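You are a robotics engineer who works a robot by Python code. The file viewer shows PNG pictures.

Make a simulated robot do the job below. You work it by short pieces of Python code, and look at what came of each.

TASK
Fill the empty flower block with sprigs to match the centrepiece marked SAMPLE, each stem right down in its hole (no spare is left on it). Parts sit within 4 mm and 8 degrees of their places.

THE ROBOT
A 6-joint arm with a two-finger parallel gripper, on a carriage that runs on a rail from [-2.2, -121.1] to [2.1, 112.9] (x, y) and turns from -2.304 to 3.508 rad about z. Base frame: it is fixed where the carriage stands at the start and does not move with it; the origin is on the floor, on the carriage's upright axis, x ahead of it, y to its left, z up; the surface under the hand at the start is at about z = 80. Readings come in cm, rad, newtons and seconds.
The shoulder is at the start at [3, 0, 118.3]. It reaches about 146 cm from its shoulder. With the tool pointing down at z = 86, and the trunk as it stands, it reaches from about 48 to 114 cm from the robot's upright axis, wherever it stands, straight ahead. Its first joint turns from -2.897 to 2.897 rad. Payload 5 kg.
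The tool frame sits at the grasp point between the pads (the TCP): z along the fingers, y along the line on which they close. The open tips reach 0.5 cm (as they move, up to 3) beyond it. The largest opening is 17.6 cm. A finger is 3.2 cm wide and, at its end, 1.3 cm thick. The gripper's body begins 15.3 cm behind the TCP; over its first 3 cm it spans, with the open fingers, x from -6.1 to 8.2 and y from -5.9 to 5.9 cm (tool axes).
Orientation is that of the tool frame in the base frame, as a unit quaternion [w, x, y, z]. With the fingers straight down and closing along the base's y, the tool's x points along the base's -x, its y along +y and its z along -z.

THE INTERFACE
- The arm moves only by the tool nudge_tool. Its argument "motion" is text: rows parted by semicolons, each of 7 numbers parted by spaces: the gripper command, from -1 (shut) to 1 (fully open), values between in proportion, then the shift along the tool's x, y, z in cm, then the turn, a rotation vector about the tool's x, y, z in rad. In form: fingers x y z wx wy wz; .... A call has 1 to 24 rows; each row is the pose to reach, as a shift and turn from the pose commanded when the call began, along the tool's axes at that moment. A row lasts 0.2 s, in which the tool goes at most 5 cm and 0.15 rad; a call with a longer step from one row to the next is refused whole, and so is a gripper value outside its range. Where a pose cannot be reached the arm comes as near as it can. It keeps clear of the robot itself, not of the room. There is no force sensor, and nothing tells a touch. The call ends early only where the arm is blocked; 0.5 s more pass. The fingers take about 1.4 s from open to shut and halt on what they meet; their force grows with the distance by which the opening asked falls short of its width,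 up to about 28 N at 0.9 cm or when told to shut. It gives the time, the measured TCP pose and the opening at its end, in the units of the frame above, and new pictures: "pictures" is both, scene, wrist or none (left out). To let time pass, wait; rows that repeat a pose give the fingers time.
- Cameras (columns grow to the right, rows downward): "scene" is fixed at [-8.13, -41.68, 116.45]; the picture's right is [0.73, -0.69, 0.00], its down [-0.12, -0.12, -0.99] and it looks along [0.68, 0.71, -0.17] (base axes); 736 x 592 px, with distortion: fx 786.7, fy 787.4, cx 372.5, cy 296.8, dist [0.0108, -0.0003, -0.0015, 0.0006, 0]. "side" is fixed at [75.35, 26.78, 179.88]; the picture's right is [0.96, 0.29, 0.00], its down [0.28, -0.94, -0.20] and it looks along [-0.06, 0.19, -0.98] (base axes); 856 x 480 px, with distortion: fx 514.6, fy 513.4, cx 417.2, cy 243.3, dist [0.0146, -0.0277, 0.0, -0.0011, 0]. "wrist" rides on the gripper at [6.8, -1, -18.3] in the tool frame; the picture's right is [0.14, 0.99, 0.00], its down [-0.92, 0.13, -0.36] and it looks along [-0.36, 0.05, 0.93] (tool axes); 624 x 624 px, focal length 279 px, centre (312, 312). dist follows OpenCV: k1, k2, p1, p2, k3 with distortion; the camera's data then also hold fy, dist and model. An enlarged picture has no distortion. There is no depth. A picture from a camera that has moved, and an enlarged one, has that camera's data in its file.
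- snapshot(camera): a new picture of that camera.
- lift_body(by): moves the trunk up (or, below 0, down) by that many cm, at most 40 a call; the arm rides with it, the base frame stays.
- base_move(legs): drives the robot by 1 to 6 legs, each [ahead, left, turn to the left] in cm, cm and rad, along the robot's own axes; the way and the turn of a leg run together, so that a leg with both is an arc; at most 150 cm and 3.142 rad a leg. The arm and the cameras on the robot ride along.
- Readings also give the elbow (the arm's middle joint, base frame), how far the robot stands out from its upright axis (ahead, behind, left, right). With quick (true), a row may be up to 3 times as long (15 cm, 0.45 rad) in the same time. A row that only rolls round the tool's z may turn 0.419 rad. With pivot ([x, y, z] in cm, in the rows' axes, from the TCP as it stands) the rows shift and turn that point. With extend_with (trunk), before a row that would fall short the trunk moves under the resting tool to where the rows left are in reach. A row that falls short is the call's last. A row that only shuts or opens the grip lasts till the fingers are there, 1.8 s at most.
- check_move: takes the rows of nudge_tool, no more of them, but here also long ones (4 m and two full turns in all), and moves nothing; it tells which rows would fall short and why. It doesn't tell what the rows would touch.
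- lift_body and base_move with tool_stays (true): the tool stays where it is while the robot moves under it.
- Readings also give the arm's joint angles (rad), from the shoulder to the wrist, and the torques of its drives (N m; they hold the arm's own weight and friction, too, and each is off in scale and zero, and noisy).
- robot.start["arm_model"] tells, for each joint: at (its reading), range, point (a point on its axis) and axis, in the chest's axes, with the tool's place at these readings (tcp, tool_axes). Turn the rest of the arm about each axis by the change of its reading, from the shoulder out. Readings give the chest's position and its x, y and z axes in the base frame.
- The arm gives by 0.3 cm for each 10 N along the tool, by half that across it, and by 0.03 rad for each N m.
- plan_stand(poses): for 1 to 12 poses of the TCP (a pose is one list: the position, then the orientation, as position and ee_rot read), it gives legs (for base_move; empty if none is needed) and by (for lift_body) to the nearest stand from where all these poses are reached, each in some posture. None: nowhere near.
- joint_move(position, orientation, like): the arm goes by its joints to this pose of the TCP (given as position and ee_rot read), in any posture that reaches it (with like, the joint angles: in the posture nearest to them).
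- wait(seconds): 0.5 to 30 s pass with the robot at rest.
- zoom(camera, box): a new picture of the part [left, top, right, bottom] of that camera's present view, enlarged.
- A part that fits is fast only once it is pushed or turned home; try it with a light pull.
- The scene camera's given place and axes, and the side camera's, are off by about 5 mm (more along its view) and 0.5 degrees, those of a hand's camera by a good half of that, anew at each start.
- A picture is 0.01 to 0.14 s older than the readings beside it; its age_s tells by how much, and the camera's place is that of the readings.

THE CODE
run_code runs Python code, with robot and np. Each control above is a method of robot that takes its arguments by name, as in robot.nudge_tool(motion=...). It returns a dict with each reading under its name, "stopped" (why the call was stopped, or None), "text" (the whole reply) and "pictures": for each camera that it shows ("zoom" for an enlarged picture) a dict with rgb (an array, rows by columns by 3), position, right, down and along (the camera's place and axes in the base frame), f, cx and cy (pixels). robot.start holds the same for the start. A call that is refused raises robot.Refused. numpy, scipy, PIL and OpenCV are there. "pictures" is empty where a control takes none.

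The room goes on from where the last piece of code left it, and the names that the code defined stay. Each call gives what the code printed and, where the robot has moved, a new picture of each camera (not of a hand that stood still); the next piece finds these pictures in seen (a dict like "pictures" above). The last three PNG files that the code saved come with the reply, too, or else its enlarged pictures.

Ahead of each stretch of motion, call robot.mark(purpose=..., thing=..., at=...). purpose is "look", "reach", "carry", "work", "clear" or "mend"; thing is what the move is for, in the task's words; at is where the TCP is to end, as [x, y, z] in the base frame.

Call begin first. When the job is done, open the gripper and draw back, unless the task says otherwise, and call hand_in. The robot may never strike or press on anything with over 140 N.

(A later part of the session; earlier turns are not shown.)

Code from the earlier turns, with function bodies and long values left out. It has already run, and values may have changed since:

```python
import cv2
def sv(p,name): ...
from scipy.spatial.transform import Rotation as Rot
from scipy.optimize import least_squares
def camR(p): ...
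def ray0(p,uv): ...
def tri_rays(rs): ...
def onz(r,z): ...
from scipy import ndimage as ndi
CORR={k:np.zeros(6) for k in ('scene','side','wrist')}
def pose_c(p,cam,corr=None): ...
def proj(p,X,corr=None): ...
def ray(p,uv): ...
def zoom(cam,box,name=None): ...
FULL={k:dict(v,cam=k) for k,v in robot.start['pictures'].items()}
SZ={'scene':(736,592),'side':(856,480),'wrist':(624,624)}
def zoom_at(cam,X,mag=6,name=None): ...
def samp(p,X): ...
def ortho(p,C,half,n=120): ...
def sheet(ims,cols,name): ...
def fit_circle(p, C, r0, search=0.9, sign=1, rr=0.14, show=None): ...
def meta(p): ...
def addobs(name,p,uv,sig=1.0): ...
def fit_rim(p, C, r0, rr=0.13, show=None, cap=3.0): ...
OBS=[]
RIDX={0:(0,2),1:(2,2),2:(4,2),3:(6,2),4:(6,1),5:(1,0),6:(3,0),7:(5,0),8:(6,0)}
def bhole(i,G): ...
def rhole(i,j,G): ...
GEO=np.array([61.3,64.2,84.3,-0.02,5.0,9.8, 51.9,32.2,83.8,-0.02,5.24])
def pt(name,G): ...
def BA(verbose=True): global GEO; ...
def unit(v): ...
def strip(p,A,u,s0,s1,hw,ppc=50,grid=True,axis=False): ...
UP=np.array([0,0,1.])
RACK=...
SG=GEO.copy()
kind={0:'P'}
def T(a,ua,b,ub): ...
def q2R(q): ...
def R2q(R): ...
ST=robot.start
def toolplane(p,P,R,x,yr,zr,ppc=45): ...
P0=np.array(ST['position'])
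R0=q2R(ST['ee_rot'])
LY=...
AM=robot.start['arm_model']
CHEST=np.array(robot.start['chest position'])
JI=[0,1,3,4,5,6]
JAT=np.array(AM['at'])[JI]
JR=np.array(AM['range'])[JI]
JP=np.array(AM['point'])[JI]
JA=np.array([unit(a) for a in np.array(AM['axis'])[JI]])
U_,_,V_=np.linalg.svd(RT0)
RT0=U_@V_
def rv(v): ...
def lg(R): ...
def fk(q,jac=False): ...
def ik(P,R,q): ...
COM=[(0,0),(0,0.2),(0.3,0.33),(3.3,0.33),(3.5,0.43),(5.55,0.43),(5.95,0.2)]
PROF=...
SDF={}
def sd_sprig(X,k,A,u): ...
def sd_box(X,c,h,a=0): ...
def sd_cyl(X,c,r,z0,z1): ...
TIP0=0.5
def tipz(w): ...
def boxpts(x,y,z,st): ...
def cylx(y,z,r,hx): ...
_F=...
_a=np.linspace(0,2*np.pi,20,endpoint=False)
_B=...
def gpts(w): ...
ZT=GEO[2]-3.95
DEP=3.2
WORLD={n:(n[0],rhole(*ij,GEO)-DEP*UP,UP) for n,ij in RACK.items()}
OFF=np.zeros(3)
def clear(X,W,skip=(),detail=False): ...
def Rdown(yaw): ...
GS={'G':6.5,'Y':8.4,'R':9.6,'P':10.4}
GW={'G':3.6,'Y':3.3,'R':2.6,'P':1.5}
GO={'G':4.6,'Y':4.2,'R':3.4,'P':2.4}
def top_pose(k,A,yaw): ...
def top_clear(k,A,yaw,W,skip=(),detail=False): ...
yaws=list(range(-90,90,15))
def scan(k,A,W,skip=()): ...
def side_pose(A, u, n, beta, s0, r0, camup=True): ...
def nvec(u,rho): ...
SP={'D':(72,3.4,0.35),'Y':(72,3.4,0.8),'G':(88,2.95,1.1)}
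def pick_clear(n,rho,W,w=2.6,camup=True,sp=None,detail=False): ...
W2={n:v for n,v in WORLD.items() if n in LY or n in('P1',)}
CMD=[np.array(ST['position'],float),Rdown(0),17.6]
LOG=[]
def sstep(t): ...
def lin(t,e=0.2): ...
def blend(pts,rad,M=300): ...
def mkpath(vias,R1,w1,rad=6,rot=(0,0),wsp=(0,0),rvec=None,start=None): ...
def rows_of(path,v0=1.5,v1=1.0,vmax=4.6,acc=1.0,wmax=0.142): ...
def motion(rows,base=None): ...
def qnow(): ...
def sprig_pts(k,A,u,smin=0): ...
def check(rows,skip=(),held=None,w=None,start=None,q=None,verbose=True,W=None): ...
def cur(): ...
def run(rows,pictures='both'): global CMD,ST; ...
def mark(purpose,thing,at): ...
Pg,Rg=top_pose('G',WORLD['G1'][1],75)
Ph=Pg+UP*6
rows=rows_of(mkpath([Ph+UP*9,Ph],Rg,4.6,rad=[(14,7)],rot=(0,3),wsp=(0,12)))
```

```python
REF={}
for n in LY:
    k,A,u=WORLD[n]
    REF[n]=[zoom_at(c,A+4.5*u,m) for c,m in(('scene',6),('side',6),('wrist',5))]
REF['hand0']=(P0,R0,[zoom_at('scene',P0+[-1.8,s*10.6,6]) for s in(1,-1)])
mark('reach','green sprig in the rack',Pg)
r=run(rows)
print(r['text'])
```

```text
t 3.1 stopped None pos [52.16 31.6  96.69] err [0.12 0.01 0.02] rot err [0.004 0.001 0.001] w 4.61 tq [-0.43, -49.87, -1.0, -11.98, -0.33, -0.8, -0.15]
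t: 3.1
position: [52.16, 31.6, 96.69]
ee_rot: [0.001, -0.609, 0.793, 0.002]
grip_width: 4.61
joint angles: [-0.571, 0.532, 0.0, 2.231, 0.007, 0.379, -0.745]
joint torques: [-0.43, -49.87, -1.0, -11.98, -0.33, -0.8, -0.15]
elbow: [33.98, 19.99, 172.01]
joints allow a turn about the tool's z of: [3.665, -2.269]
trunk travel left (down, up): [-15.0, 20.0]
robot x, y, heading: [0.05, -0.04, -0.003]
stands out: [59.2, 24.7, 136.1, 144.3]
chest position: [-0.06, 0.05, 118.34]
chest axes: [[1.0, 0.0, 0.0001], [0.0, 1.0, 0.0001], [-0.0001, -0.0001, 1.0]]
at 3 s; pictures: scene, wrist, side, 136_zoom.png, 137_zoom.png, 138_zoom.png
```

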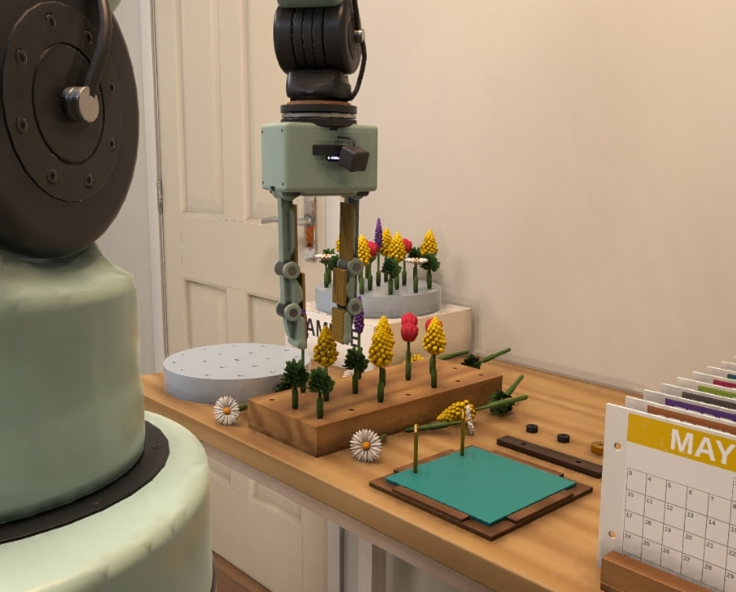

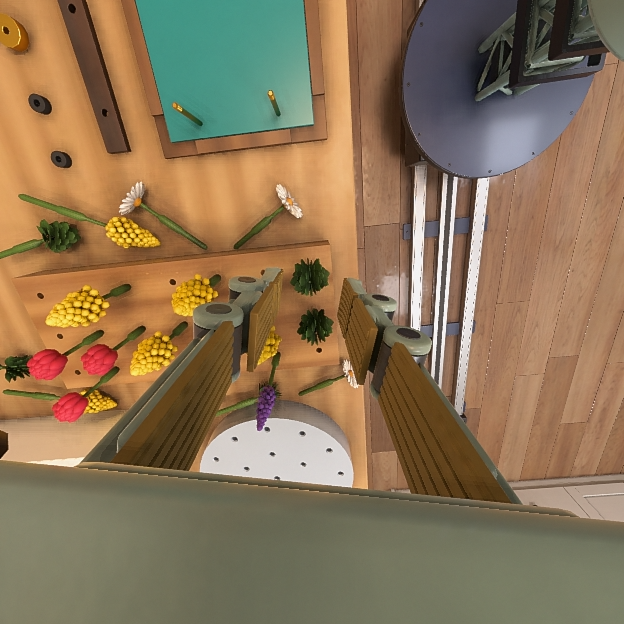

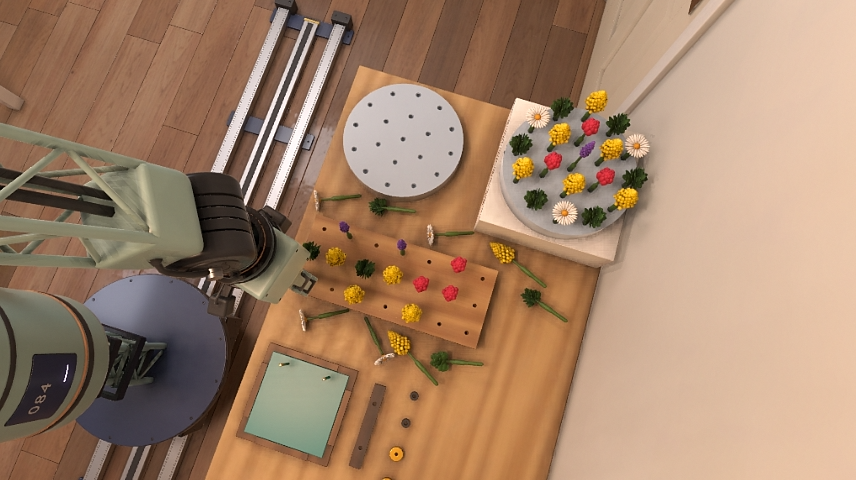

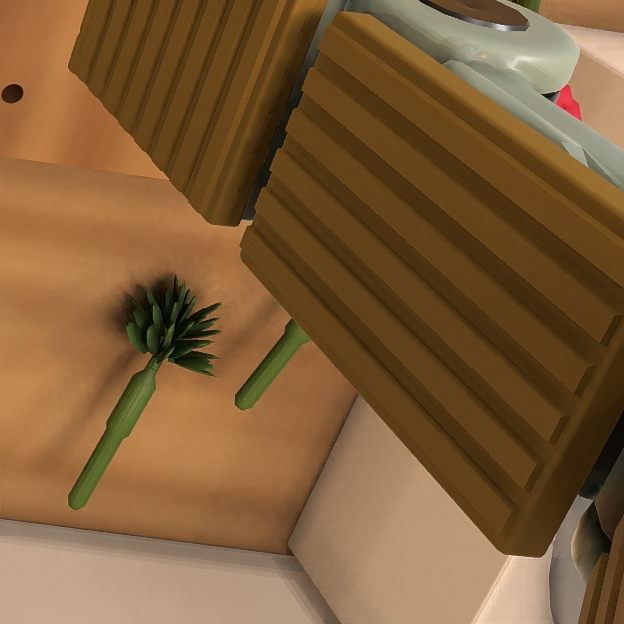

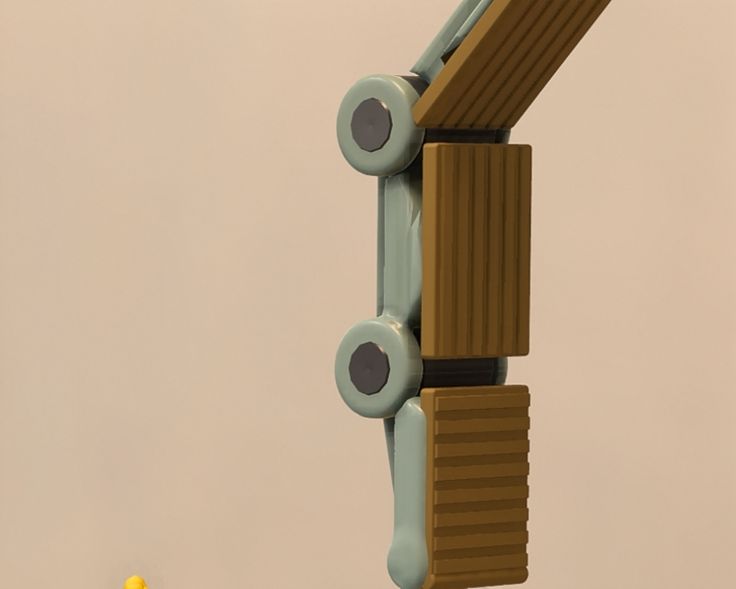

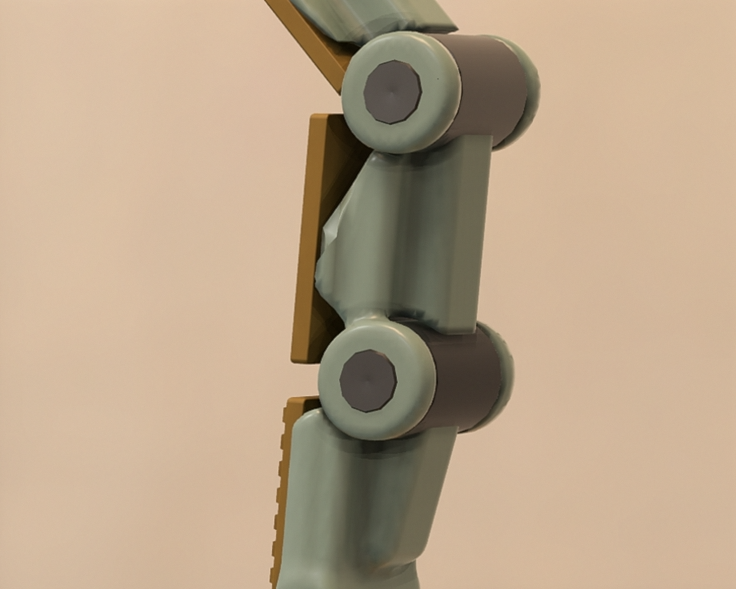

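```python
RIDX.update({9+k:ij for k,ij in enumerate(RACK.values())})
RNAME={ij:'R%d'%k for k,ij in RIDX.items()}
def look_holes(cam,names,search=0.7,sheetname='a.png',add=True,tol=0.02):
    ims=[];out={}
    W,H=SZ[cam]
    for n in names:
        h=pt(n,GEO); u,v=proj(FULL[cam],h); o,R=pose_c(FULL[cam],cam)
        if not(8<u<W-8 and 8<v<H-8) or (h-o)@R[:,2]<3: continue
        p=zoom_at(cam,h); r0=0.518 if n[0]=='B' else 0.367
        try:
            c=h
            if search: c,r,e=fit_circle(p,h,r0,search)
            sh=[]; c,r,e=fit_rim(p,c,r0,show=sh)
        except Exception as ex: continue
        ok=abs(r-r0)<0.02 and e<tol
        if ok:
            cv2.putText(sh[0],n,(2,12),0,0.45,(0,0,255),1); ims+=sh; out[n]=c-h
            if add: addobs(n,p,proj(p,c),0.5)
    if ims and sheetname: sheet(ims,10,sheetname)
    return out
ALLH=['B%d'%i for i in range(19)]+['R%d'%i for i in range(9)]
o=look_holes('wrist',ALLH,0.9)
for k,v in o.items(): print(k,v)
P,R=cur()
REF['hand1']=(P,R,[zoom_at('scene',P+R@[1.8,0,-2],5)])
sv(toolplane(REF['hand1'][2][0],P,R,1.6,(-7,7),(-9,8),ppc=55),'b.png')
```

```text
B4 [ 0.191 -0.066  0.   ]
B5 [ 0.192 -0.072  0.   ]
B6 [ 0.19 -0.08  0.  ]
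B12 [ 0.192 -0.063  0.   ]
B13 [ 0.19  -0.058  0.   ]
B14 [ 0.191 -0.061  0.   ]
B16 [ 0.188 -0.073  0.   ]
B17 [ 0.185 -0.083  0.   ]
R0 [ 0.181 -0.058  0.   ]
R3 [ 0.183 -0.087  0.   ]
R4 [ 0.187 -0.085  0.   ]
R6 [ 0.194 -0.077  0.   ]
R8 [ 0.191 -0.084  0.   ]
at 3 s; pictures: a.png, b.png
```

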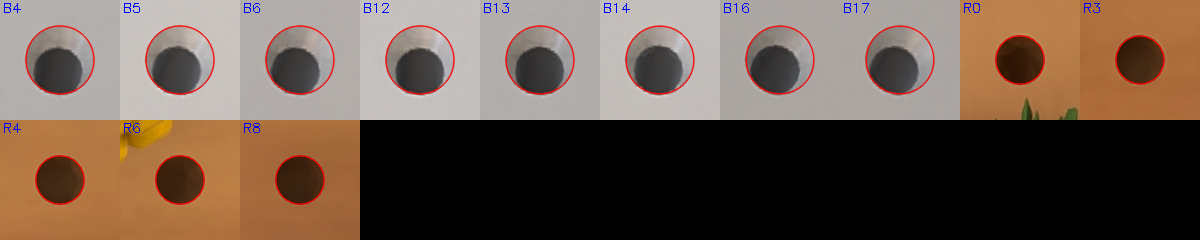

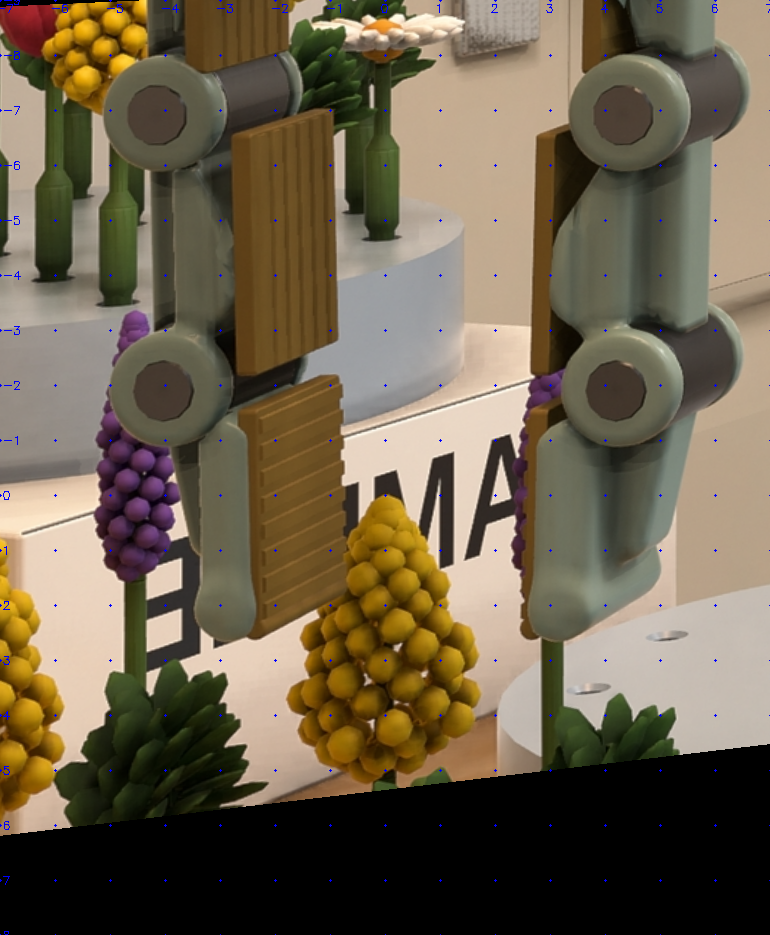

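```python
def cap_centre(p,X,rad=0.52):
    # centre of a dark knuckle cap near X
    u,v=proj(p,X); o,_=pose_c(p,p['cam']); rp=rad*p['f']/np.linalg.norm(X-o)
    im=p['rgb'].astype(float); m=((im[...,0]-im[...,1])>0)&(im.mean(-1)<125)
    m=ndi.binary_opening(m,iterations=2); L,n=ndi.label(m); best=None
    for i in range(1,n+1):
        yy,xx=np.nonzero(L==i)
        if not 0.45*np.pi*rp*rp<len(xx)<1.3*np.pi*rp*rp: continue
        d=np.hypot(xx.mean()-u,yy.mean()-v)
        if d<1.2*rp and(best is None or d<best[0]):
            hull=cv2.convexHull(np.c_[xx,yy].astype(np.float32)); M=cv2.moments(hull); best=(d,np.array([M['m10']/M['m00'],M['m01']/M['m00']]),len(xx)/(np.pi*rp*rp))
    return best
KOBS=[] # (P,R,w,side y,side x,knuckle idx,picture,uv)
def kn_model(w,sy,sx,j,K):
    # K: cap x, y offset 1, y offset 2, link length, z of pivot, pivot y
    y2=w/2+K[2]; z2=K[4]+np.sqrt(K[3]**2-(y2-K[5])**2)
    return np.array([sx*K[0],sy*(y2 if j else w/2+K[1]),z2+(0 if j else 5.0)])
KP=np.array([1.75,1.8,1.92,9.2,-16.1,4.3])
def add_caps(P,R,w,pics):
    for p in pics:
        o,_=pose_c(p,p['cam']); sx=np.sign((o-P)@R[:,0])
        if abs(unit(o-P)@R[:,0])<0.45: continue
        for sy in(1,-1):
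            for j in(0,1):
                X=P+R@kn_model(w,sy,sx,j,KP); u,v=proj(p,X)
                if not(30<u<p['rgb'].shape[1]-30 and 30<v<p['rgb'].shape[0]-30): continue
                b=cap_centre(p,X)
                if b: KOBS.append((P,R,w,sy,sx,j,meta(p),b[1])); print('cap',p['cam'],sy,j,(b[1]-[u,v]).round(1),round(b[2],2))
add_caps(P0,R0,17.6,REF['hand0'][2]); add_caps(P,R,4.6,REF['hand1'][2])
CAMT=np.array([6.8,-1,-18.3])
def BA(verbose=True,sp=0.04,sr=0.0012):
    global GEO,KP,NUIS
    views=[]
    def vid(Pt):
        for i,v in enumerate(views):
            if np.linalg.norm(v-Pt)<0.25: return i
        views.append(Pt); return len(views)-1
    RC=R0.T@camR(robot.start['pictures']['wrist']); tc=R0.T@(robot.start['pictures']['wrist']['position']-P0)
    grp={}
    for n,p,uv,s in OBS:
        Rp=camR(p); v=-1
        if p['cam']=='wrist': v=vid(p['position']-Rp@RC.T@tc)
        grp.setdefault((p['cam'],v),[]).append((n,Rp,p['position'],(uv[0]+.5-p['cx'])/p['f'],(uv[1]+.5-p['cy'])/p['f'],p['f']/s))
    grp={k:([a[0] for a in g],g[0][1],np.array(g[0][2]),np.array([a[3:5] for a in g]),np.array([a[5] for a in g])) for k,g in grp.items()}
    kv=[vid(k[0]) for k in KOBS]; nv=len(views); names=sorted({o[0] for o in OBS})
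    def f(x):
        C={'scene':x[:6],'side':x[6:12],'wrist':x[12:18]};G=x[18:29];K=x[29:35];N=x[35:].reshape(-1,6); r=[]
        PT={n:pt(n,G) for n in names}; RN=[rv(n[3:]) for n in N]; RCc={k:rv(c[3:]) for k,c in C.items()}
        for (cam,v),(ns,Rp,o,xy,wt) in grp.items():
            if v>=0: o=views[v]+N[v,:3]+RN[v]@(o-views[v]); Rp=RN[v]@Rp
            q=(np.array([PT[n] for n in ns])-o-Rp@C[cam][:3])@(Rp@RCc[cam]); r.append(((q[:,:2]/q[:,2:]-xy)*wt[:,None]).ravel())
        for (Pk,Rk,w,sy,sx,j,p,uv),v in zip(KOBS,kv):
            X=Pk+N[v,:3]+RN[v]@Rk@kn_model(w,sy,sx,j,K); Rp=p.setdefault('_R',camR(p)) if '_R' not in p else p['_R']; q=(X-p['position']-Rp@C[p['cam']][:3])@(Rp@RCc[p['cam']])
            r.append((q[:2]/q[2]*p['f']+[p['cx']-.5,p['cy']-.5]-uv)/1.5)
        n0=sum(map(len,r))
        for k,(a,b) in dict(scene=(.4,.006),side=(.4,.006),wrist=(.2,.004)).items(): r+=[C[k][:3]/np.array([a,a,a*1.6]),C[k][3:]/b]
        r+=[(N/np.array([sp]*3+[sr]*3)).ravel(),(K-[1.75,1.8,1.92,9.2,-16.1,4.3])/[.15,.2,.2,.5,.7,.5]]
        f.n0=n0; return np.concatenate(r)
    s=least_squares(f,np.r_[CORR['scene'],CORR['side'],CORR['wrist'],GEO,KP,np.zeros(6*nv)],x_scale='jac',loss='soft_l1',f_scale=2.0)
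    x=s.x; CORR.update({'scene':x[:6].copy(),'side':x[6:12].copy(),'wrist':x[12:18].copy()}); GEO=x[18:29].copy();KP=x[29:35].copy();NUIS=x[35:].reshape(-1,6)
    sd=np.sqrt(np.diag(np.linalg.inv(s.jac.T@s.jac)))
    if verbose:
        print('rms',np.sqrt(np.mean(s.fun[:f.n0]**2)),'max',np.abs(s.fun[:f.n0]).max())
        for k in CORR: print(k,CORR[k][:3],np.degrees(CORR[k][3:]))
        print(GEO,'\n sd',sd[18:29],'\nK',KP,'\nviews',np.c_[NUIS[:,:3],NUIS[:,3:]*1000].round(2))
    return s
G_OLD=GEO.copy()
s=BA()
```

```text
cap scene 1 0 [ 0.4 -1.3] 0.86
cap scene 1 1 [ 0.2 -1.4] 0.9
cap scene -1 0 [ 1.2 -1. ] 1.13
cap scene -1 1 [ 1.5 -1.8] 1.18
rms 0.16795533215207598 max 0.6228359015855444
scene [-0.211  0.039  0.091] [ 0.098 -0.04  -0.436]
side [-0.131  0.08   0.461] [-0.335 -0.011 -0.002]
wrist [0.05  0.201 0.028] [-0.135 -0.15  -0.091]
[61.363 63.563 84.449 -0.019  4.985  9.771 52.177 31.629 84.539 -0.019  5.184] 
 sd [0.123 0.197 0.262 0.002 0.017 0.033 0.062 0.093 0.261 0.002 0.017] 
K [  1.736   1.776   1.901   9.19  -16.115   4.293] 
views [[ 0.01 -0.    0.01  0.13  0.31 -0.2 ]
 [-0.01  0.   -0.01  0.31 -0.54  0.22]]
at 3 s; pictures: none, as the robot has not moved
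```

```python
def fit_disc(p,X,e1,e2,r0,search=0.35):
    a=np.linspace(0,2*np.pi,48,endpoint=False); D=np.cos(a)[:,None]*e1+np.sin(a)[:,None]*e2
    g=np.arange(-search,search+1e-6,0.035); C=X+g[:,None,None]*e1+g[None,:,None]*e2
    Vi=samp(p,C[:,:,None,:]+D*(r0-0.07));Vo=samp(p,C[:,:,None,:]+D*(r0+0.07))
    sc=np.minimum((Vo[...,1]-Vo[...,0])-(Vi[...,1]-Vi[...,0])+0.3*(Vo-Vi).mean(-1),25).mean(-1)
    i,j=np.unravel_index(np.argmax(sc),sc.shape); c=C[i,j]; rad=r0
    for it in range(3):
        rs=np.linspace(rad-.1,rad+.1,31); V=samp(p,c+D[:,None,:]*rs[None,:,None])
        G=np.linalg.norm(ndi.gaussian_filter1d(V,2.0,axis=1,order=1,mode='nearest'),axis=-1); re=rs[np.argmax(G,1)]
        f=least_squares(lambda x:np.hypot(re*np.cos(a)-x[0],re*np.sin(a)-x[1])-x[2],[0,0,rad],loss='cauchy',f_scale=0.02)
        c=c+f.x[0]*e1+f.x[1]*e2; rad=f.x[2]
    return c,rad,float(np.sqrt(np.mean(f.fun**2))),float(sc.max())
def add_caps(P,R,w,pics,add=True):
    out=[]
    for p in pics:
        o,_=pose_c(p,p['cam']); sx=np.sign((o-P)@R[:,0])
        if abs(unit(o-P)@R[:,0])<0.45: continue
        for sy in(1,-1):
            for j in(0,1):
                X=P+R@kn_model(w,sy,sx,j,KP); u,v=proj(p,X)
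                if not(30<u<p['rgb'].shape[1]-30 and 30<v<p['rgb'].shape[0]-30): continue
                c,r,e,sc=fit_disc(p,X,R[:,1],R[:,2],0.54)
                ok=abs(r-0.54)<0.035 and e<0.025 and sc>12
                print('cap',p['cam'],sy,j,(R.T@(c-X))[1:].round(2),round(r,3),round(e,3),round(sc),ok)
                if ok and add: KOBS.append((P,R,w,sy,sx,j,meta(p),proj(p,c)))
KOBS.clear()
add_caps(P0,R0,17.6,REF['hand0'][2]); add_caps(P,R,4.6,REF['hand1'][2])
s=BA()
def draw(p,X,col=(255,0,255),r=1,I=None):
    I=p['rgb'].copy() if I is None else I
    for u,v in proj(p,np.atleast_2d(X)):
        if abs(u)<5000 and abs(v)<5000: cv2.circle(I,(int(round(u*16)),int(round(v*16))),int(r*16),col,-1,cv2.LINE_AA,4)
    return I
WORLD.update({n:(n[0],rhole(*ij,GEO)-DEP*UP,UP) for n,ij in RACK.items()})
A=WORLD['G1'][1]
p=zoom_at('wrist',A+8*UP,4); sv(draw(p,sprig_pts('G',A,UP,6.3)),'a.png')
p=zoom_at('scene',A+9*UP,5); sv(draw(p,sprig_pts('G',A,UP,3.2)),'b.png')
```

```text
cap scene 1 0 [-0.01 -0.02] 0.544 0.017 25 True
cap scene 1 1 [-0.01 -0.01] 0.545 0.017 25 True
cap scene -1 0 [ 0. -0.] 0.546 0.009 25 True
cap scene -1 1 [-0. -0.] 0.548 0.007 24 True
cap scene 1 0 [ 0.07 -0.05] 0.546 0.014 22 True
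cap scene 1 1 [ 0.08 -0.04] 0.547 0.015 18 True
cap scene -1 0 [ 0.03 -0.05] 0.546 0.016 19 True
cap scene -1 1 [ 0.04 -0.04] 0.546 0.012 16 True
rms 0.17390234054502118 max 0.6148500967046272
scene [-0.193  0.054  0.041] [ 0.097 -0.037 -0.434]
side [-0.116  0.099  0.424] [-0.332 -0.003  0.004]
wrist [0.021 0.195 0.032] [-0.142 -0.149 -0.091]
[61.39  63.576 84.423 -0.019  4.988  9.778 52.194 31.623 84.512 -0.019  5.187] 
 sd [0.099 0.136 0.244 0.002 0.013 0.025 0.049 0.069 0.243 0.002 0.013] 
K [  1.69    1.793   1.917   9.195 -16.154   4.358] 
views [[ 0.02  0.    0.01  0.2   0.23 -0.4 ]
 [-0.02 -0.   -0.01  0.2  -0.52  0.11]]
at 3 s; pictures: a.png, b.png
```

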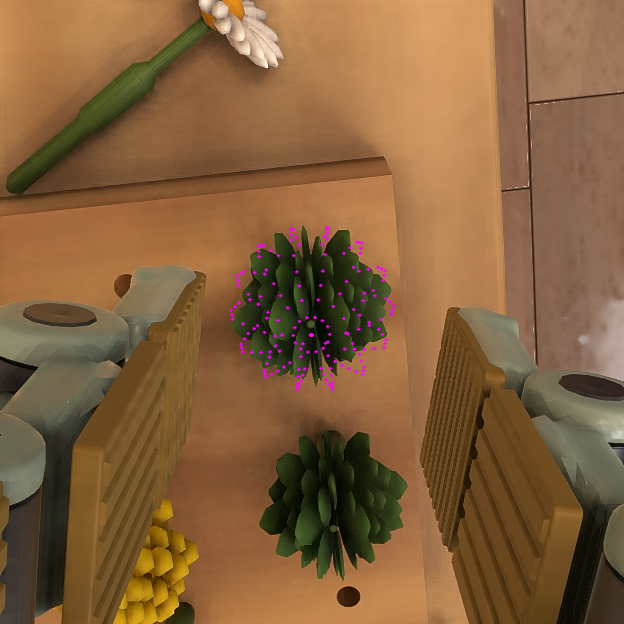

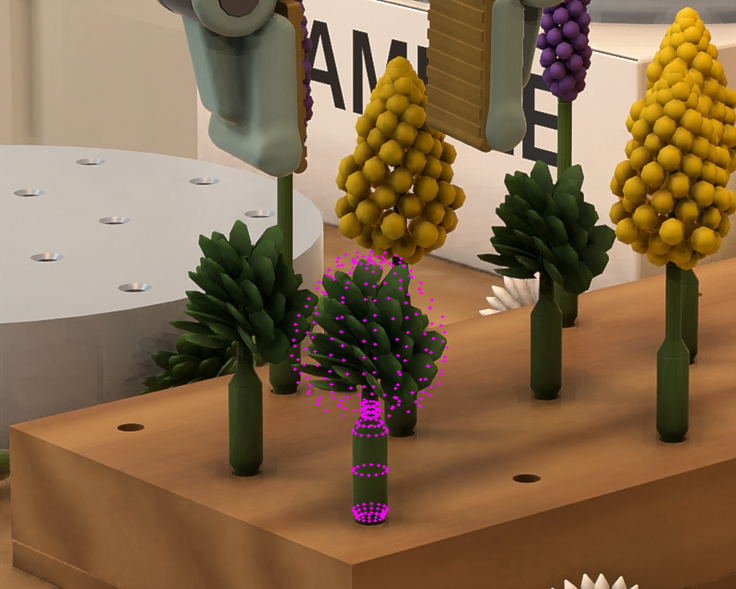

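```python
def tipz(w): return KP[4]+np.sqrt(KP[3]**2-(w/2+KP[2]-KP[5])**2)+9.55
ZT=GEO[2]-3.95; OFF=GEO[:3]-G_OLD[:3]
GS['G']=6.4
Pg,Rg=top_pose('G',WORLD['G1'][1],75); Pg=Pg-[0.08,0,0]
rows=rows_of(mkpath([Pg],Rg,4.6),v1=0.8); check(rows)
rows+=[(Pg,Rg,3.0)]*3
mark('reach','green sprig in the rack',Pg)
r=run(rows)
P,R=cur()
p=zoom_at('wrist',A+8*UP,4); sv(p,'a.png')
p=zoom_at('scene',A+8*UP,6); sv(draw(p,sprig_pts('G',A,UP,3.2)[:56]),'b.png')
```

```text
4 rows; hand: G1:1.9 G1:0.6 G1:0.3 G1:0.3
  q end [-0.57  0.64  2.25  0.    0.26 -0.74] limit margin [2.29 1.42 0.32 2.86 1.63 2.26] max dq [0.   0.03 0.01 0.01 0.04 0.01]
t 5.2 stopped None pos [52.37 31.52 90.03] err [ 0.26 -0.1  -0.25] rot err [0.003 0.002 0.001] w 3.83 tq [-0.25, -53.3, -2.5, -9.47, -0.1, -1.1, -0.16]
at 5 s; pictures: scene, wrist, side, a.png, b.png
```

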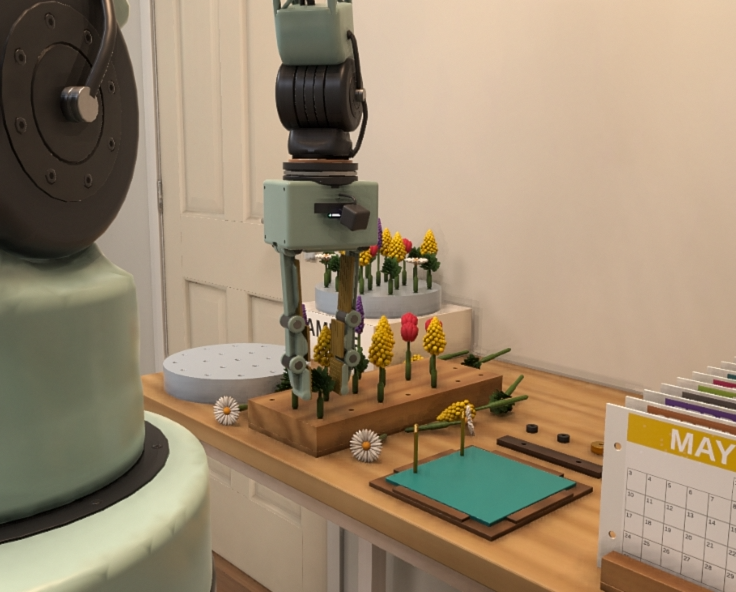

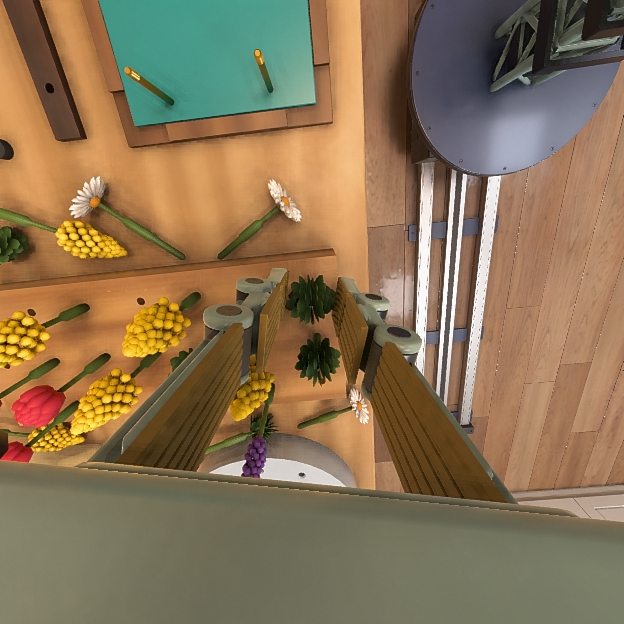

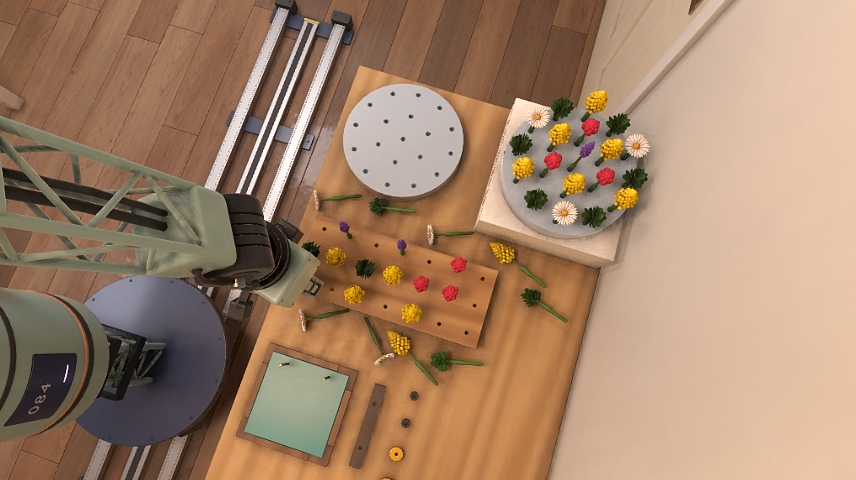

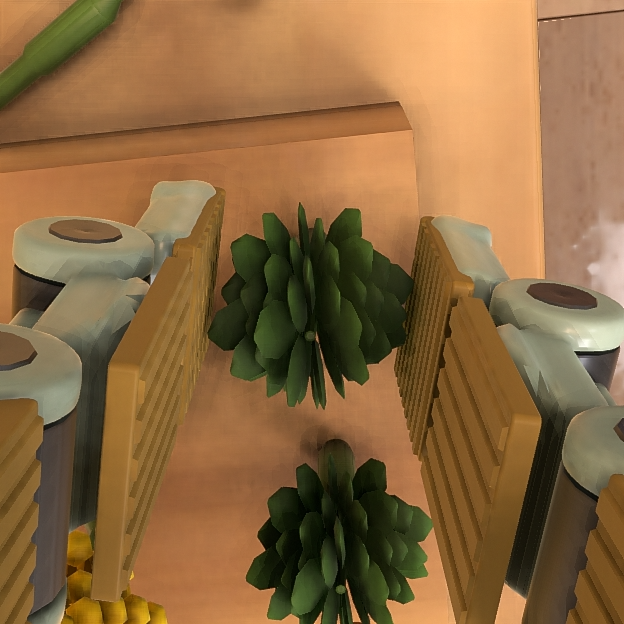

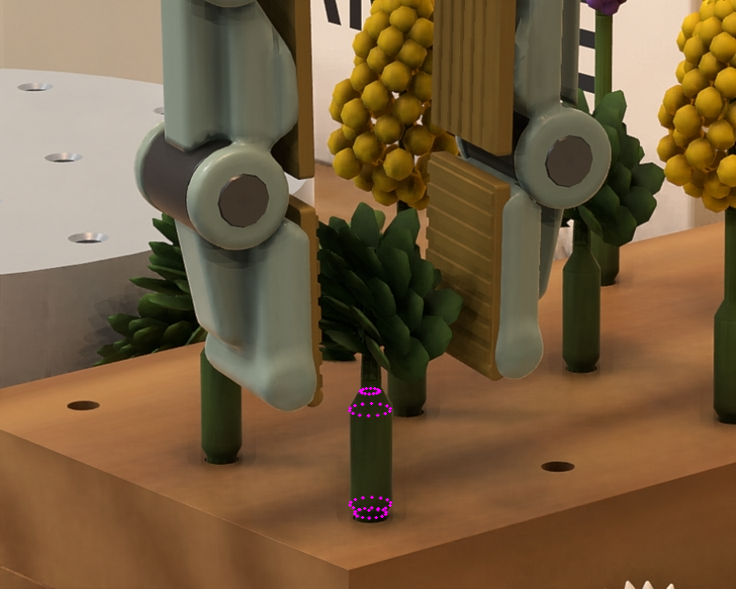

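```python
o=look_holes('wrist',ALLH,0.6,sheetname=None)
for k,v in o.items(): print(k,v)
add_caps(P,R,3.83,[zoom_at('scene',P+R@[1.8,0,-3],5)],add=False)
o=look_holes('scene',['R0','R5','R6','R8'],0.5,sheetname=None,add=False)
for k,v in o.items(): print(k,v)
print(r['text']); print(fk(qnow())[0], LOG[-2][3], fk(LOG[-2][7][JI])[0])
sv(np.zeros((8,8,3),np.uint8),'a.png')
```

```text
B14 [0.078 0.027 0.   ]
R6 [0.056 0.052 0.   ]
cap scene 1 0 [ 0.05 -0.18] 0.546 0.02 22 True
cap scene 1 1 [ 0.05 -0.17] 0.546 0.019 18 True
cap scene -1 0 [ 0.16 -0.17] 0.544 0.018 19 True
cap scene -1 1 [ 0.16 -0.17] 0.548 0.016 15 True
R0 [-0.01 -0.    0.  ]
R5 [ 0.003 -0.002  0.   ]
R6 [0.002 0.    0.   ]
R8 [-0.    -0.001  0.   ]
t: 5.2
position: [52.37, 31.52, 90.03]
ee_rot: [0.0, -0.609, 0.793, 0.002]
grip_width: 3.83
joint angles: [-0.567, 0.639, 0.0, 2.248, 0.014, 0.257, -0.754]
joint torques: [-0.25, -53.3, -2.5, -9.47, -0.1, -1.1, -0.16]
elbow: [38.42, 22.86, 167.86]
joints allow a turn about the tool's z of: [3.665, -2.269]
trunk travel left (down, up): [-15.0, 20.0]
robot x, y, heading: [0.05, -0.04, -0.003]
stands out: [59.2, 24.7, 136.1, 144.3]
chest position: [-0.05, 0.06, 118.34]
chest axes: [[1.0, 0.0, 0.0], [0.0, 1.0, 0.0], [0.0, 0.0, 1.0]]
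[52.204 31.567 90.1  ] [52.16 31.6  96.69] [52.018 31.687 96.685]
at 5 s; pictures: a.png
```

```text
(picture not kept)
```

```python
def to_tool(A,u,P,R): return R.T@(A-P),R.T@u
a,u=to_tool(WORLD['G1'][1],UP,CMD[0],CMD[1]); HELD=('G',a,u)
del WORLD['G1']
def place_pose(hole,h,R,held=None):
    k,a,u=held or HELD; return bhole(hole,GEO)+UP*h-R@a
Pp=place_pose(18,1.2,CMD[1]); P1_=CMD[0].copy(); top=108.5
path=mkpath([[P1_[0],P1_[1],top],[Pp[0],Pp[1],top],Pp],CMD[1],CMD[2],rad=[(7,6),(14,9)])
rows=rows_of(path,v0=0.8,acc=0.7); check(rows,held=HELD,w=3.8)
```

```text
18 rows; hand: G2:1.6 G2:1.7 G2:2.6 Y1:4.2 Y1:5.7 rack:17.8 rack:20.6 rack:21.4 rack:21.4 S13:8.0 S13:8.0 S3:7.8 S3:7.2 S11:6.3 S11:5.9 S12:4.8 S12:4.5 S12:4.5
  held: rack:-1.9 rack:-1.1 rack:1.0 G2:2.9 G2:3.8 G2:5.8 Y1:5.0 P1:2.6 P1:2.6 P1:5.8 P1:8.2 P1:8.0 S11:5.9 DD:5.9 S11:5.9 block:4.6 block:2.5 block:1.2
  q end [-0.75  0.91  1.36  0.    0.87 -0.56] limit margin [2.11 1.15 0.32 2.85 1.03 2.25] max dq [0.03 0.07 0.11 0.01 0.1  0.03]
at 5 s; pictures: none, as the robot has not moved
```

```python
mark('carry','green sprig',Pp-UP*4.4)
r=run(rows)
k,a,u=HELD; A=CMD[0]+CMD[1]@a
o=look_holes('wrist',ALLH,0.6,sheetname=None)
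print({k:v[:2].round(2) for k,v in o.items()})
p=zoom_at('wrist',A+2*UP,6); sv(draw(p,sprig_pts('G',A,UP)[:42]),'a.png')
p=zoom_at('scene',A+4*UP,6); sv(draw(p,sprig_pts('G',A,UP)[:98]),'b.png')
```

```text
t 9.3 stopped None pos [70.83 63.42 94.54] err [-0.26  0.03 -0.05] rot err [0.    0.    0.001] w 3.83 tq [-0.99, -75.31, -2.5, -19.96, -0.11, -0.87, -0.23]
{'B0': array([ 0.07, -0.01]), 'B2': array([ 0.06, -0.03]), 'B3': array([ 0.08, -0.03]), 'B4': array([ 0.08, -0.01]), 'B5': array([ 0.07, -0.  ]), 'B6': array([ 0.06, -0.  ]), 'B10': array([ 0.08, -0.04]), 'B11': array([ 0.09, -0.04]), 'B12': array([ 0.1 , -0.02]), 'B15': array([0.08, 0.01]), 'B16': array([0.06, 0.01]), 'B17': array([0.05, 0.01]), 'R3': array([0.04, 0.05])}
at 9 s; pictures: scene, wrist, side, a.png, b.png
```

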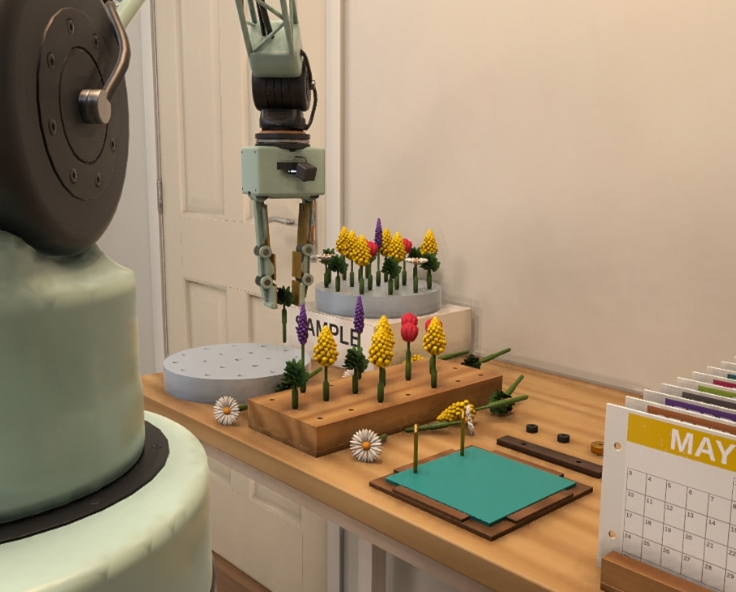

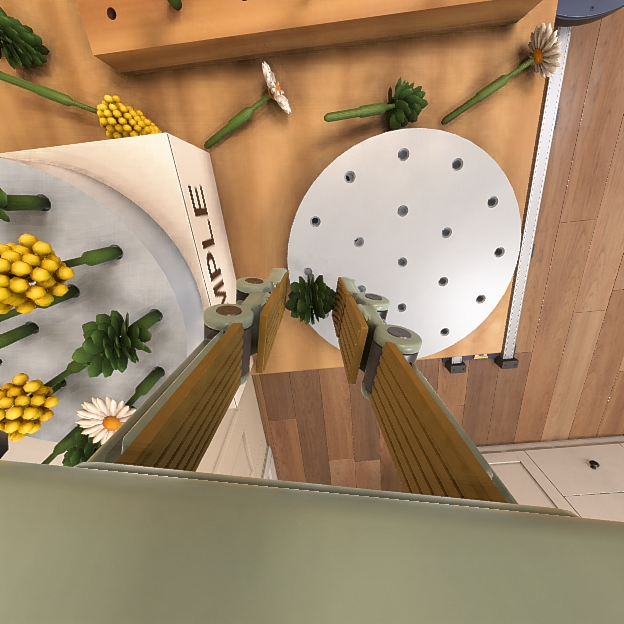

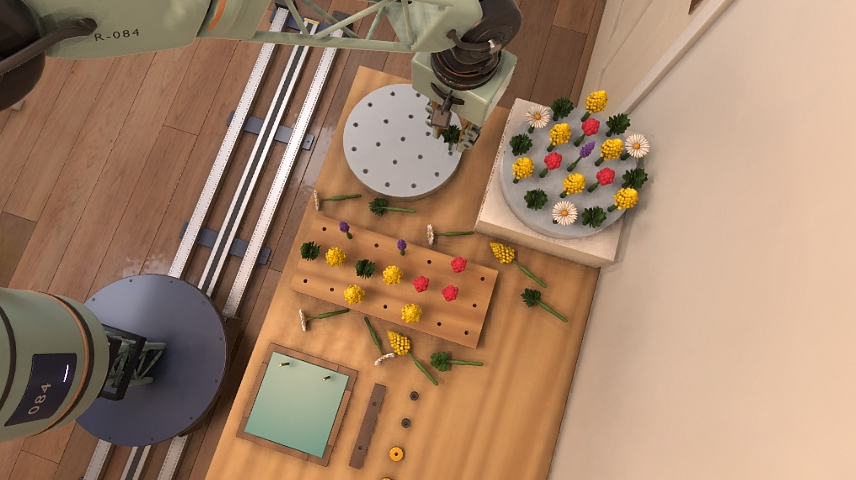

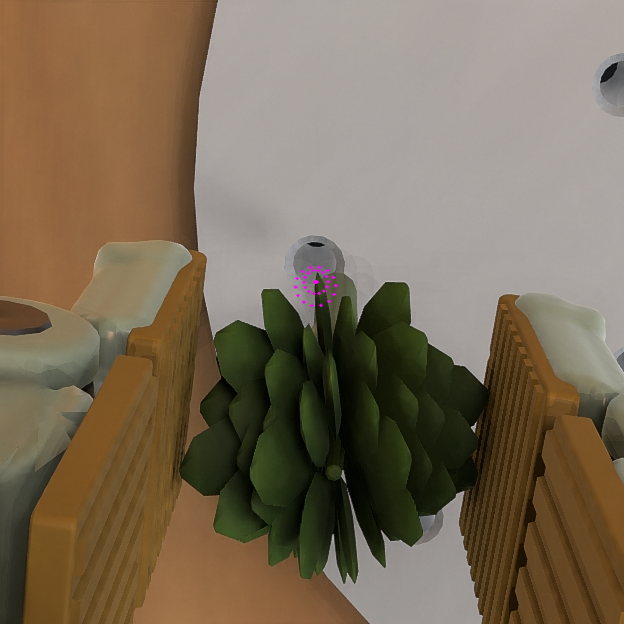

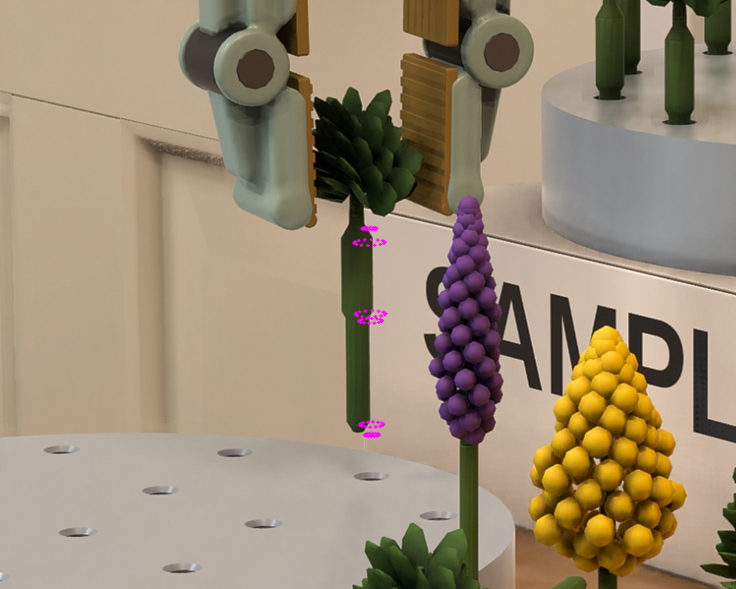

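```python
P,R=cur(); add_caps(P,R,3.83,[zoom_at('scene',P+R@[1.8,0,-3],6)])
s=BA(sp=0.08)
def pnp_wrist(names=None,verbose=True,search=0.5):
    # true pose of the hand from hole rims in the wrist camera; returns shift and turn (about TCP) to add to the reading
    global OBS
    n0=len(OBS); look_holes('wrist',names or ALLH,search,sheetname=None); ob=OBS[n0:]; P,R=cur()
    def f(x):
        r=[x[:3]/0.08,x[3:]/0.0012]
        for n,p,uv,sg in ob: r.append((proj(shifted(p,P,x),pt(n,GEO))-uv)/0.7)
        return np.concatenate(r)
    s=least_squares(f,np.zeros(6),x_scale=[1,1,1,.02,.02,.02],loss='soft_l1')
    if verbose: print('pnp',len(ob),'holes; shift',s.x[:3].round(2),'turn',s.x[3:].round(4),'rms',np.sqrt(np.mean(s.fun[6:]**2)).round(2) if ob else None)
    return s.x
def shifted(p,P,x):
    if p['cam']!='wrist': return p
    q=dict(p); D=rv(x[3:]); q['position']=P+x[:3]+D@(np.array(p['position'])-P)
    for k in('right','down','along'): q[k]=D@np.array(p[k])
    return q
SP_=np.array([0,0.3,3.3,3.5,5.55,5.95,12]);RP_=np.array([0.2,0.33,0.33,0.43,0.43,0.2,0.2])
def green(V): return (V[...,1]-np.maximum(V[...,0],V[...,2]))/(V.sum(-1)+30)*100
def stem_view(p,A,u,sr,win=0.8,wtilt=0.08,tip=True,show=None):
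    # centre line of the stem in one picture: returns image points (s, uv) and the tip's s
    o,_=pose_c(p,p['cam']); v=unit(A+np.mean(sr)*u-o); w=unit(np.cross(v,u)); cosv=abs(v@u); fs=np.sqrt(1-cosv**2)
    ds=0.04; ss=np.arange(-1.5-0.35*cosv/fs,sr[1]+1.2,ds); ws=np.arange(-2.2,2.2001,0.02)
    V=samp(p,A+ss[:,None,None]*u+ws[None,:,None]*w); g=np.clip(green(V)+1,-3,4); Lm=np.log(V.mean(-1)+10)
    E=np.abs(ndi.gaussian_filter(Lm,(1.5,1.2),order=(0,1))); E=np.minimum(E,0.06)/0.06; dg=ndi.gaussian_filter(g,(1.5,1.5),order=(0,1))
    def at(I,s,x): return ndi.map_coordinates(I,[(s-ss[0])/ds,(x-ws[0])/0.02],order=1,mode='nearest')
    S=np.arange(sr[0],sr[1],0.08); sm=S.mean()
    def score(x):
        c=x[0]+x[1]*(S-sm); r=np.interp(S,SP_,RP_); s_=S+x[2]
        return (at(E,s_,c-r)+at(E,s_,c+r)+np.clip(at(dg,s_,c-r),-.5,.7)+np.clip(-at(dg,s_,c+r),-.5,.7)+0.1*(at(g,s_,c)+at(g,s_,c-r*.6)+at(g,s_,c+r*.6))).mean()
    best=max(((score([a,b,0]),a,b) for a in np.arange(-win,win+1e-6,0.04) for b in np.arange(-wtilt,wtilt+1e-6,0.02)))
    from scipy.optimize import minimize
    m=minimize(lambda x:-score(x),[best[1],best[2],0],method='Nelder-Mead',options=dict(initial_simplex=np.array([best[1],best[2],0])+np.array([[0,0,0],[.03,0,0],[0,.01,0],[0,0,.15]]),xatol=1e-3,fatol=1e-4))
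    a,b,sh=m.x; st=None
    if tip:
        sx=ss[(ss<1.3)]; c=a+b*(sx-sm-sh); prof=np.mean([at(g,sx,c+d) for d in(-.1,0,.1)],0); lm=np.mean([at(Lm,sx,c+d) for d in(-.1,0,.1)],0)
        d=ndi.gaussian_filter1d(prof,1.5/fs,order=1)-3*ndi.gaussian_filter1d(lm,1.5/fs,order=1); st=sx[np.argmax(d)]+max(0.2*cosv/fs,0.33*cosv/fs-0.3)
    pts=[A+(s+sh)*u+(a+b*(s-sm))*w for s in sr]
    res=dict(p=p,line=[ray(p,proj(p,X)) for X in pts],tip=None if st is None else ray(p,proj(p,A+st*u+(a+b*(st-sm-sh))*w)),a=a,b=b,sh=sh,st=st,score=-m.fun,sr=sr)
    if show is not None:
        I=np.ascontiguousarray(cv2.resize(V.astype(np.uint8),None,fx=1,fy=2,interpolation=cv2.INTER_LINEAR))
        for s in S[::3]:
            for sg in(-1,1): cv2.circle(I,(int(round((a+b*(s-sm)+sg*np.interp(s,SP_,RP_)-ws[0])/0.02)),int(round((s+sh-ss[0])/0.02))),1,(255,0,255),-1)
        if st is not None: cv2.drawMarker(I,(int(round((a+b*(st-sm-sh)-ws[0])/0.02)),int(round((st-ss[0])/0.02))),(255,0,0),cv2.MARKER_CROSS,14,1)
        show.append(I[::-1])
    print('  ',p['cam'],'off %.2f slope %.3f shift %.2f tip %s score %.2f'%(a,b,sh,None if st is None else round(st,2),-m.fun))
    return res
def fit_axis(A,u,views,pts=(),prior=(0.5,0.08),extra=None):
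    e1=unit(np.cross(u,[0.3,0.5,0.81]));e2=np.cross(u,e1)
    def un(x): return A+x[:3],unit(u+x[3]*e1+x[4]*e2)
    def f(x):
        B,v=un(x); r=[x[:3]/prior[0],x[3:]/prior[1]]
        for V in views:
            for o,d in V['line']: r.append([(B-o)@unit(np.cross(d,v))/0.02])
            if V['tip'] is not None:
                o,d=V['tip']; n=unit(np.cross(d,np.cross(v,d))); r.append([(B-o)@n/0.04])
        for s,(o,d),sg in pts: r.append(np.cross(B+s*v-o,d)/sg)
        if extra: r.append(extra(B,v))
        return np.concatenate(r)
    s=least_squares(f,np.zeros(5)); print('   fit resid',s.fun[5:].round(1)); return un(s.x)
x=pnp_wrist(); Pt=P+x[:3]; Rt=rv(x[3:])@R; print('true-cmd',Pt-CMD[0])
A=Pt+Rt@HELD[1]; ims=[]
ps=zoom_at('scene',A+3*UP,6); pw=shifted(zoom_at('wrist',A+3*UP,6),P,x); pd=zoom_at('side',A+3*UP,6)
v1=stem_view(ps,A,UP,(0.4,5.4),show=ims)
sheet(ims,3,'a.png'); sv(draw(pw,np.array([A,A+9.3*UP,bhole(18,GEO)]),r=2),'b.png'); sv(draw(pd,np.array([A,A+9.3*UP,bhole(18,GEO)]),r=2),'c.png')
```

```text
cap scene 1 0 [-0.06 -0.11] 0.546 0.007 25 True
cap scene 1 1 [-0.07 -0.1 ] 0.547 0.005 22 True
cap scene -1 0 [ 0.04 -0.09] 0.547 0.006 25 True
cap scene -1 1 [ 0.04 -0.09] 0.547 0.006 23 True
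rms 0.23552389341778532 max 1.2159849479644436
scene [-0.227  0.043  0.082] [ 0.088 -0.016 -0.433]
side [-0.121  0.089  0.447] [-0.342  0.01   0.028]
wrist [0.042 0.179 0.015] [-0.146 -0.167 -0.055]
[61.416 63.576 84.413 -0.02   4.987  9.775 52.207 31.632 84.507 -0.02   5.187] 
 sd [0.069 0.097 0.231 0.001 0.009 0.017 0.052 0.067 0.231 0.001 0.009] 
K [  1.727   1.775   1.899   9.13  -16.121   4.395] 
views [[ 0.04  0.    0.   -0.    0.3  -0.15]
 [ 0.01  0.03 -0.04  0.17 -0.86  0.21]
 [-0.04 -0.03  0.01 -0.19 -0.04  0.46]
 [ 0.   -0.    0.04  0.44  0.69 -0.52]]
pnp 12 holes; shift [-0.    0.    0.04] turn [ 0.     0.001 -0.001] rms 0.12
true-cmd [-0.257  0.034 -0.01 ]
   scene off -0.12 slope 0.000 shift 0.15 tip 0.19 score 4.60
at 9 s; pictures: a.png, b.png, c.png
```

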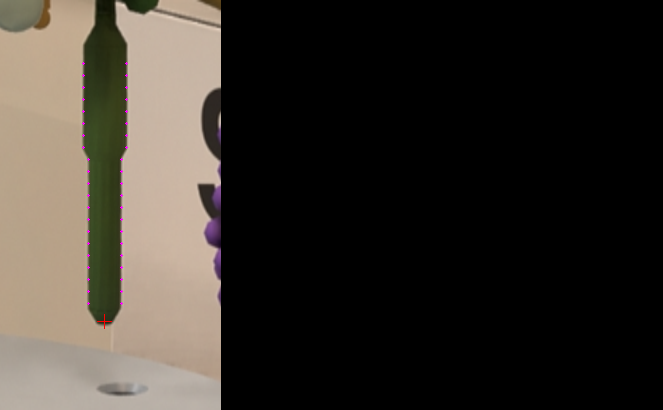

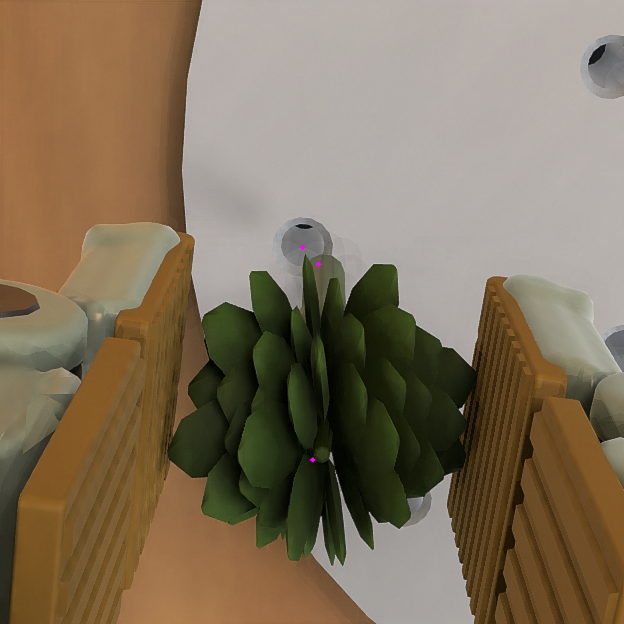

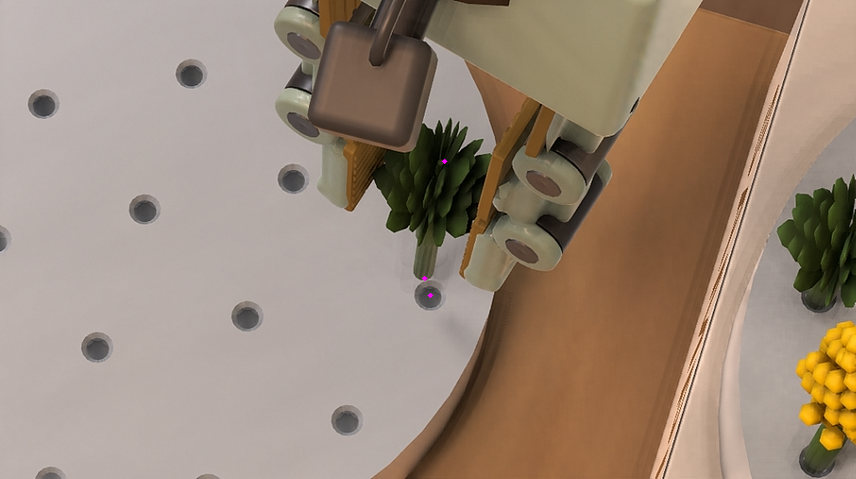

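```python
ims=[]
v1=stem_view(ps,A,UP,(0.4,5.4),show=ims); v2=stem_view(pd,A,UP,(0.4,3.0),show=ims)
A1,u1=fit_axis(A,UP,[v1,v2],pts=[(9.4,ray(pw,(322,455)),0.1)])
print(A1,u1,'hole',bhole(18,GEO),'miss',A1-bhole(18,GEO)); sheet(ims,3,'a.png')
print('in hand',to_tool(A1,u1,Pt,Rt))
```

```text
scene off -0.12 slope 0.000 shift 0.15 tip 0.19 score 4.60
   side off -0.10 slope 0.009 shift 1.11 tip 0.39 score 2.74
   fit resid [-0.3  0.6 -0.2  0.7 -0.9  0.  -1.3  0.1 -0. ]
[70.802 63.498 85.793] [-0.002 -0.008  1.   ] hole [71.19  63.384 84.413] miss [-0.388  0.114  1.379]
in hand (array([-0.065,  0.041,  8.79 ]), array([ 0.008,  0.   , -1.   ]))
at 9 s; pictures: a.png
```

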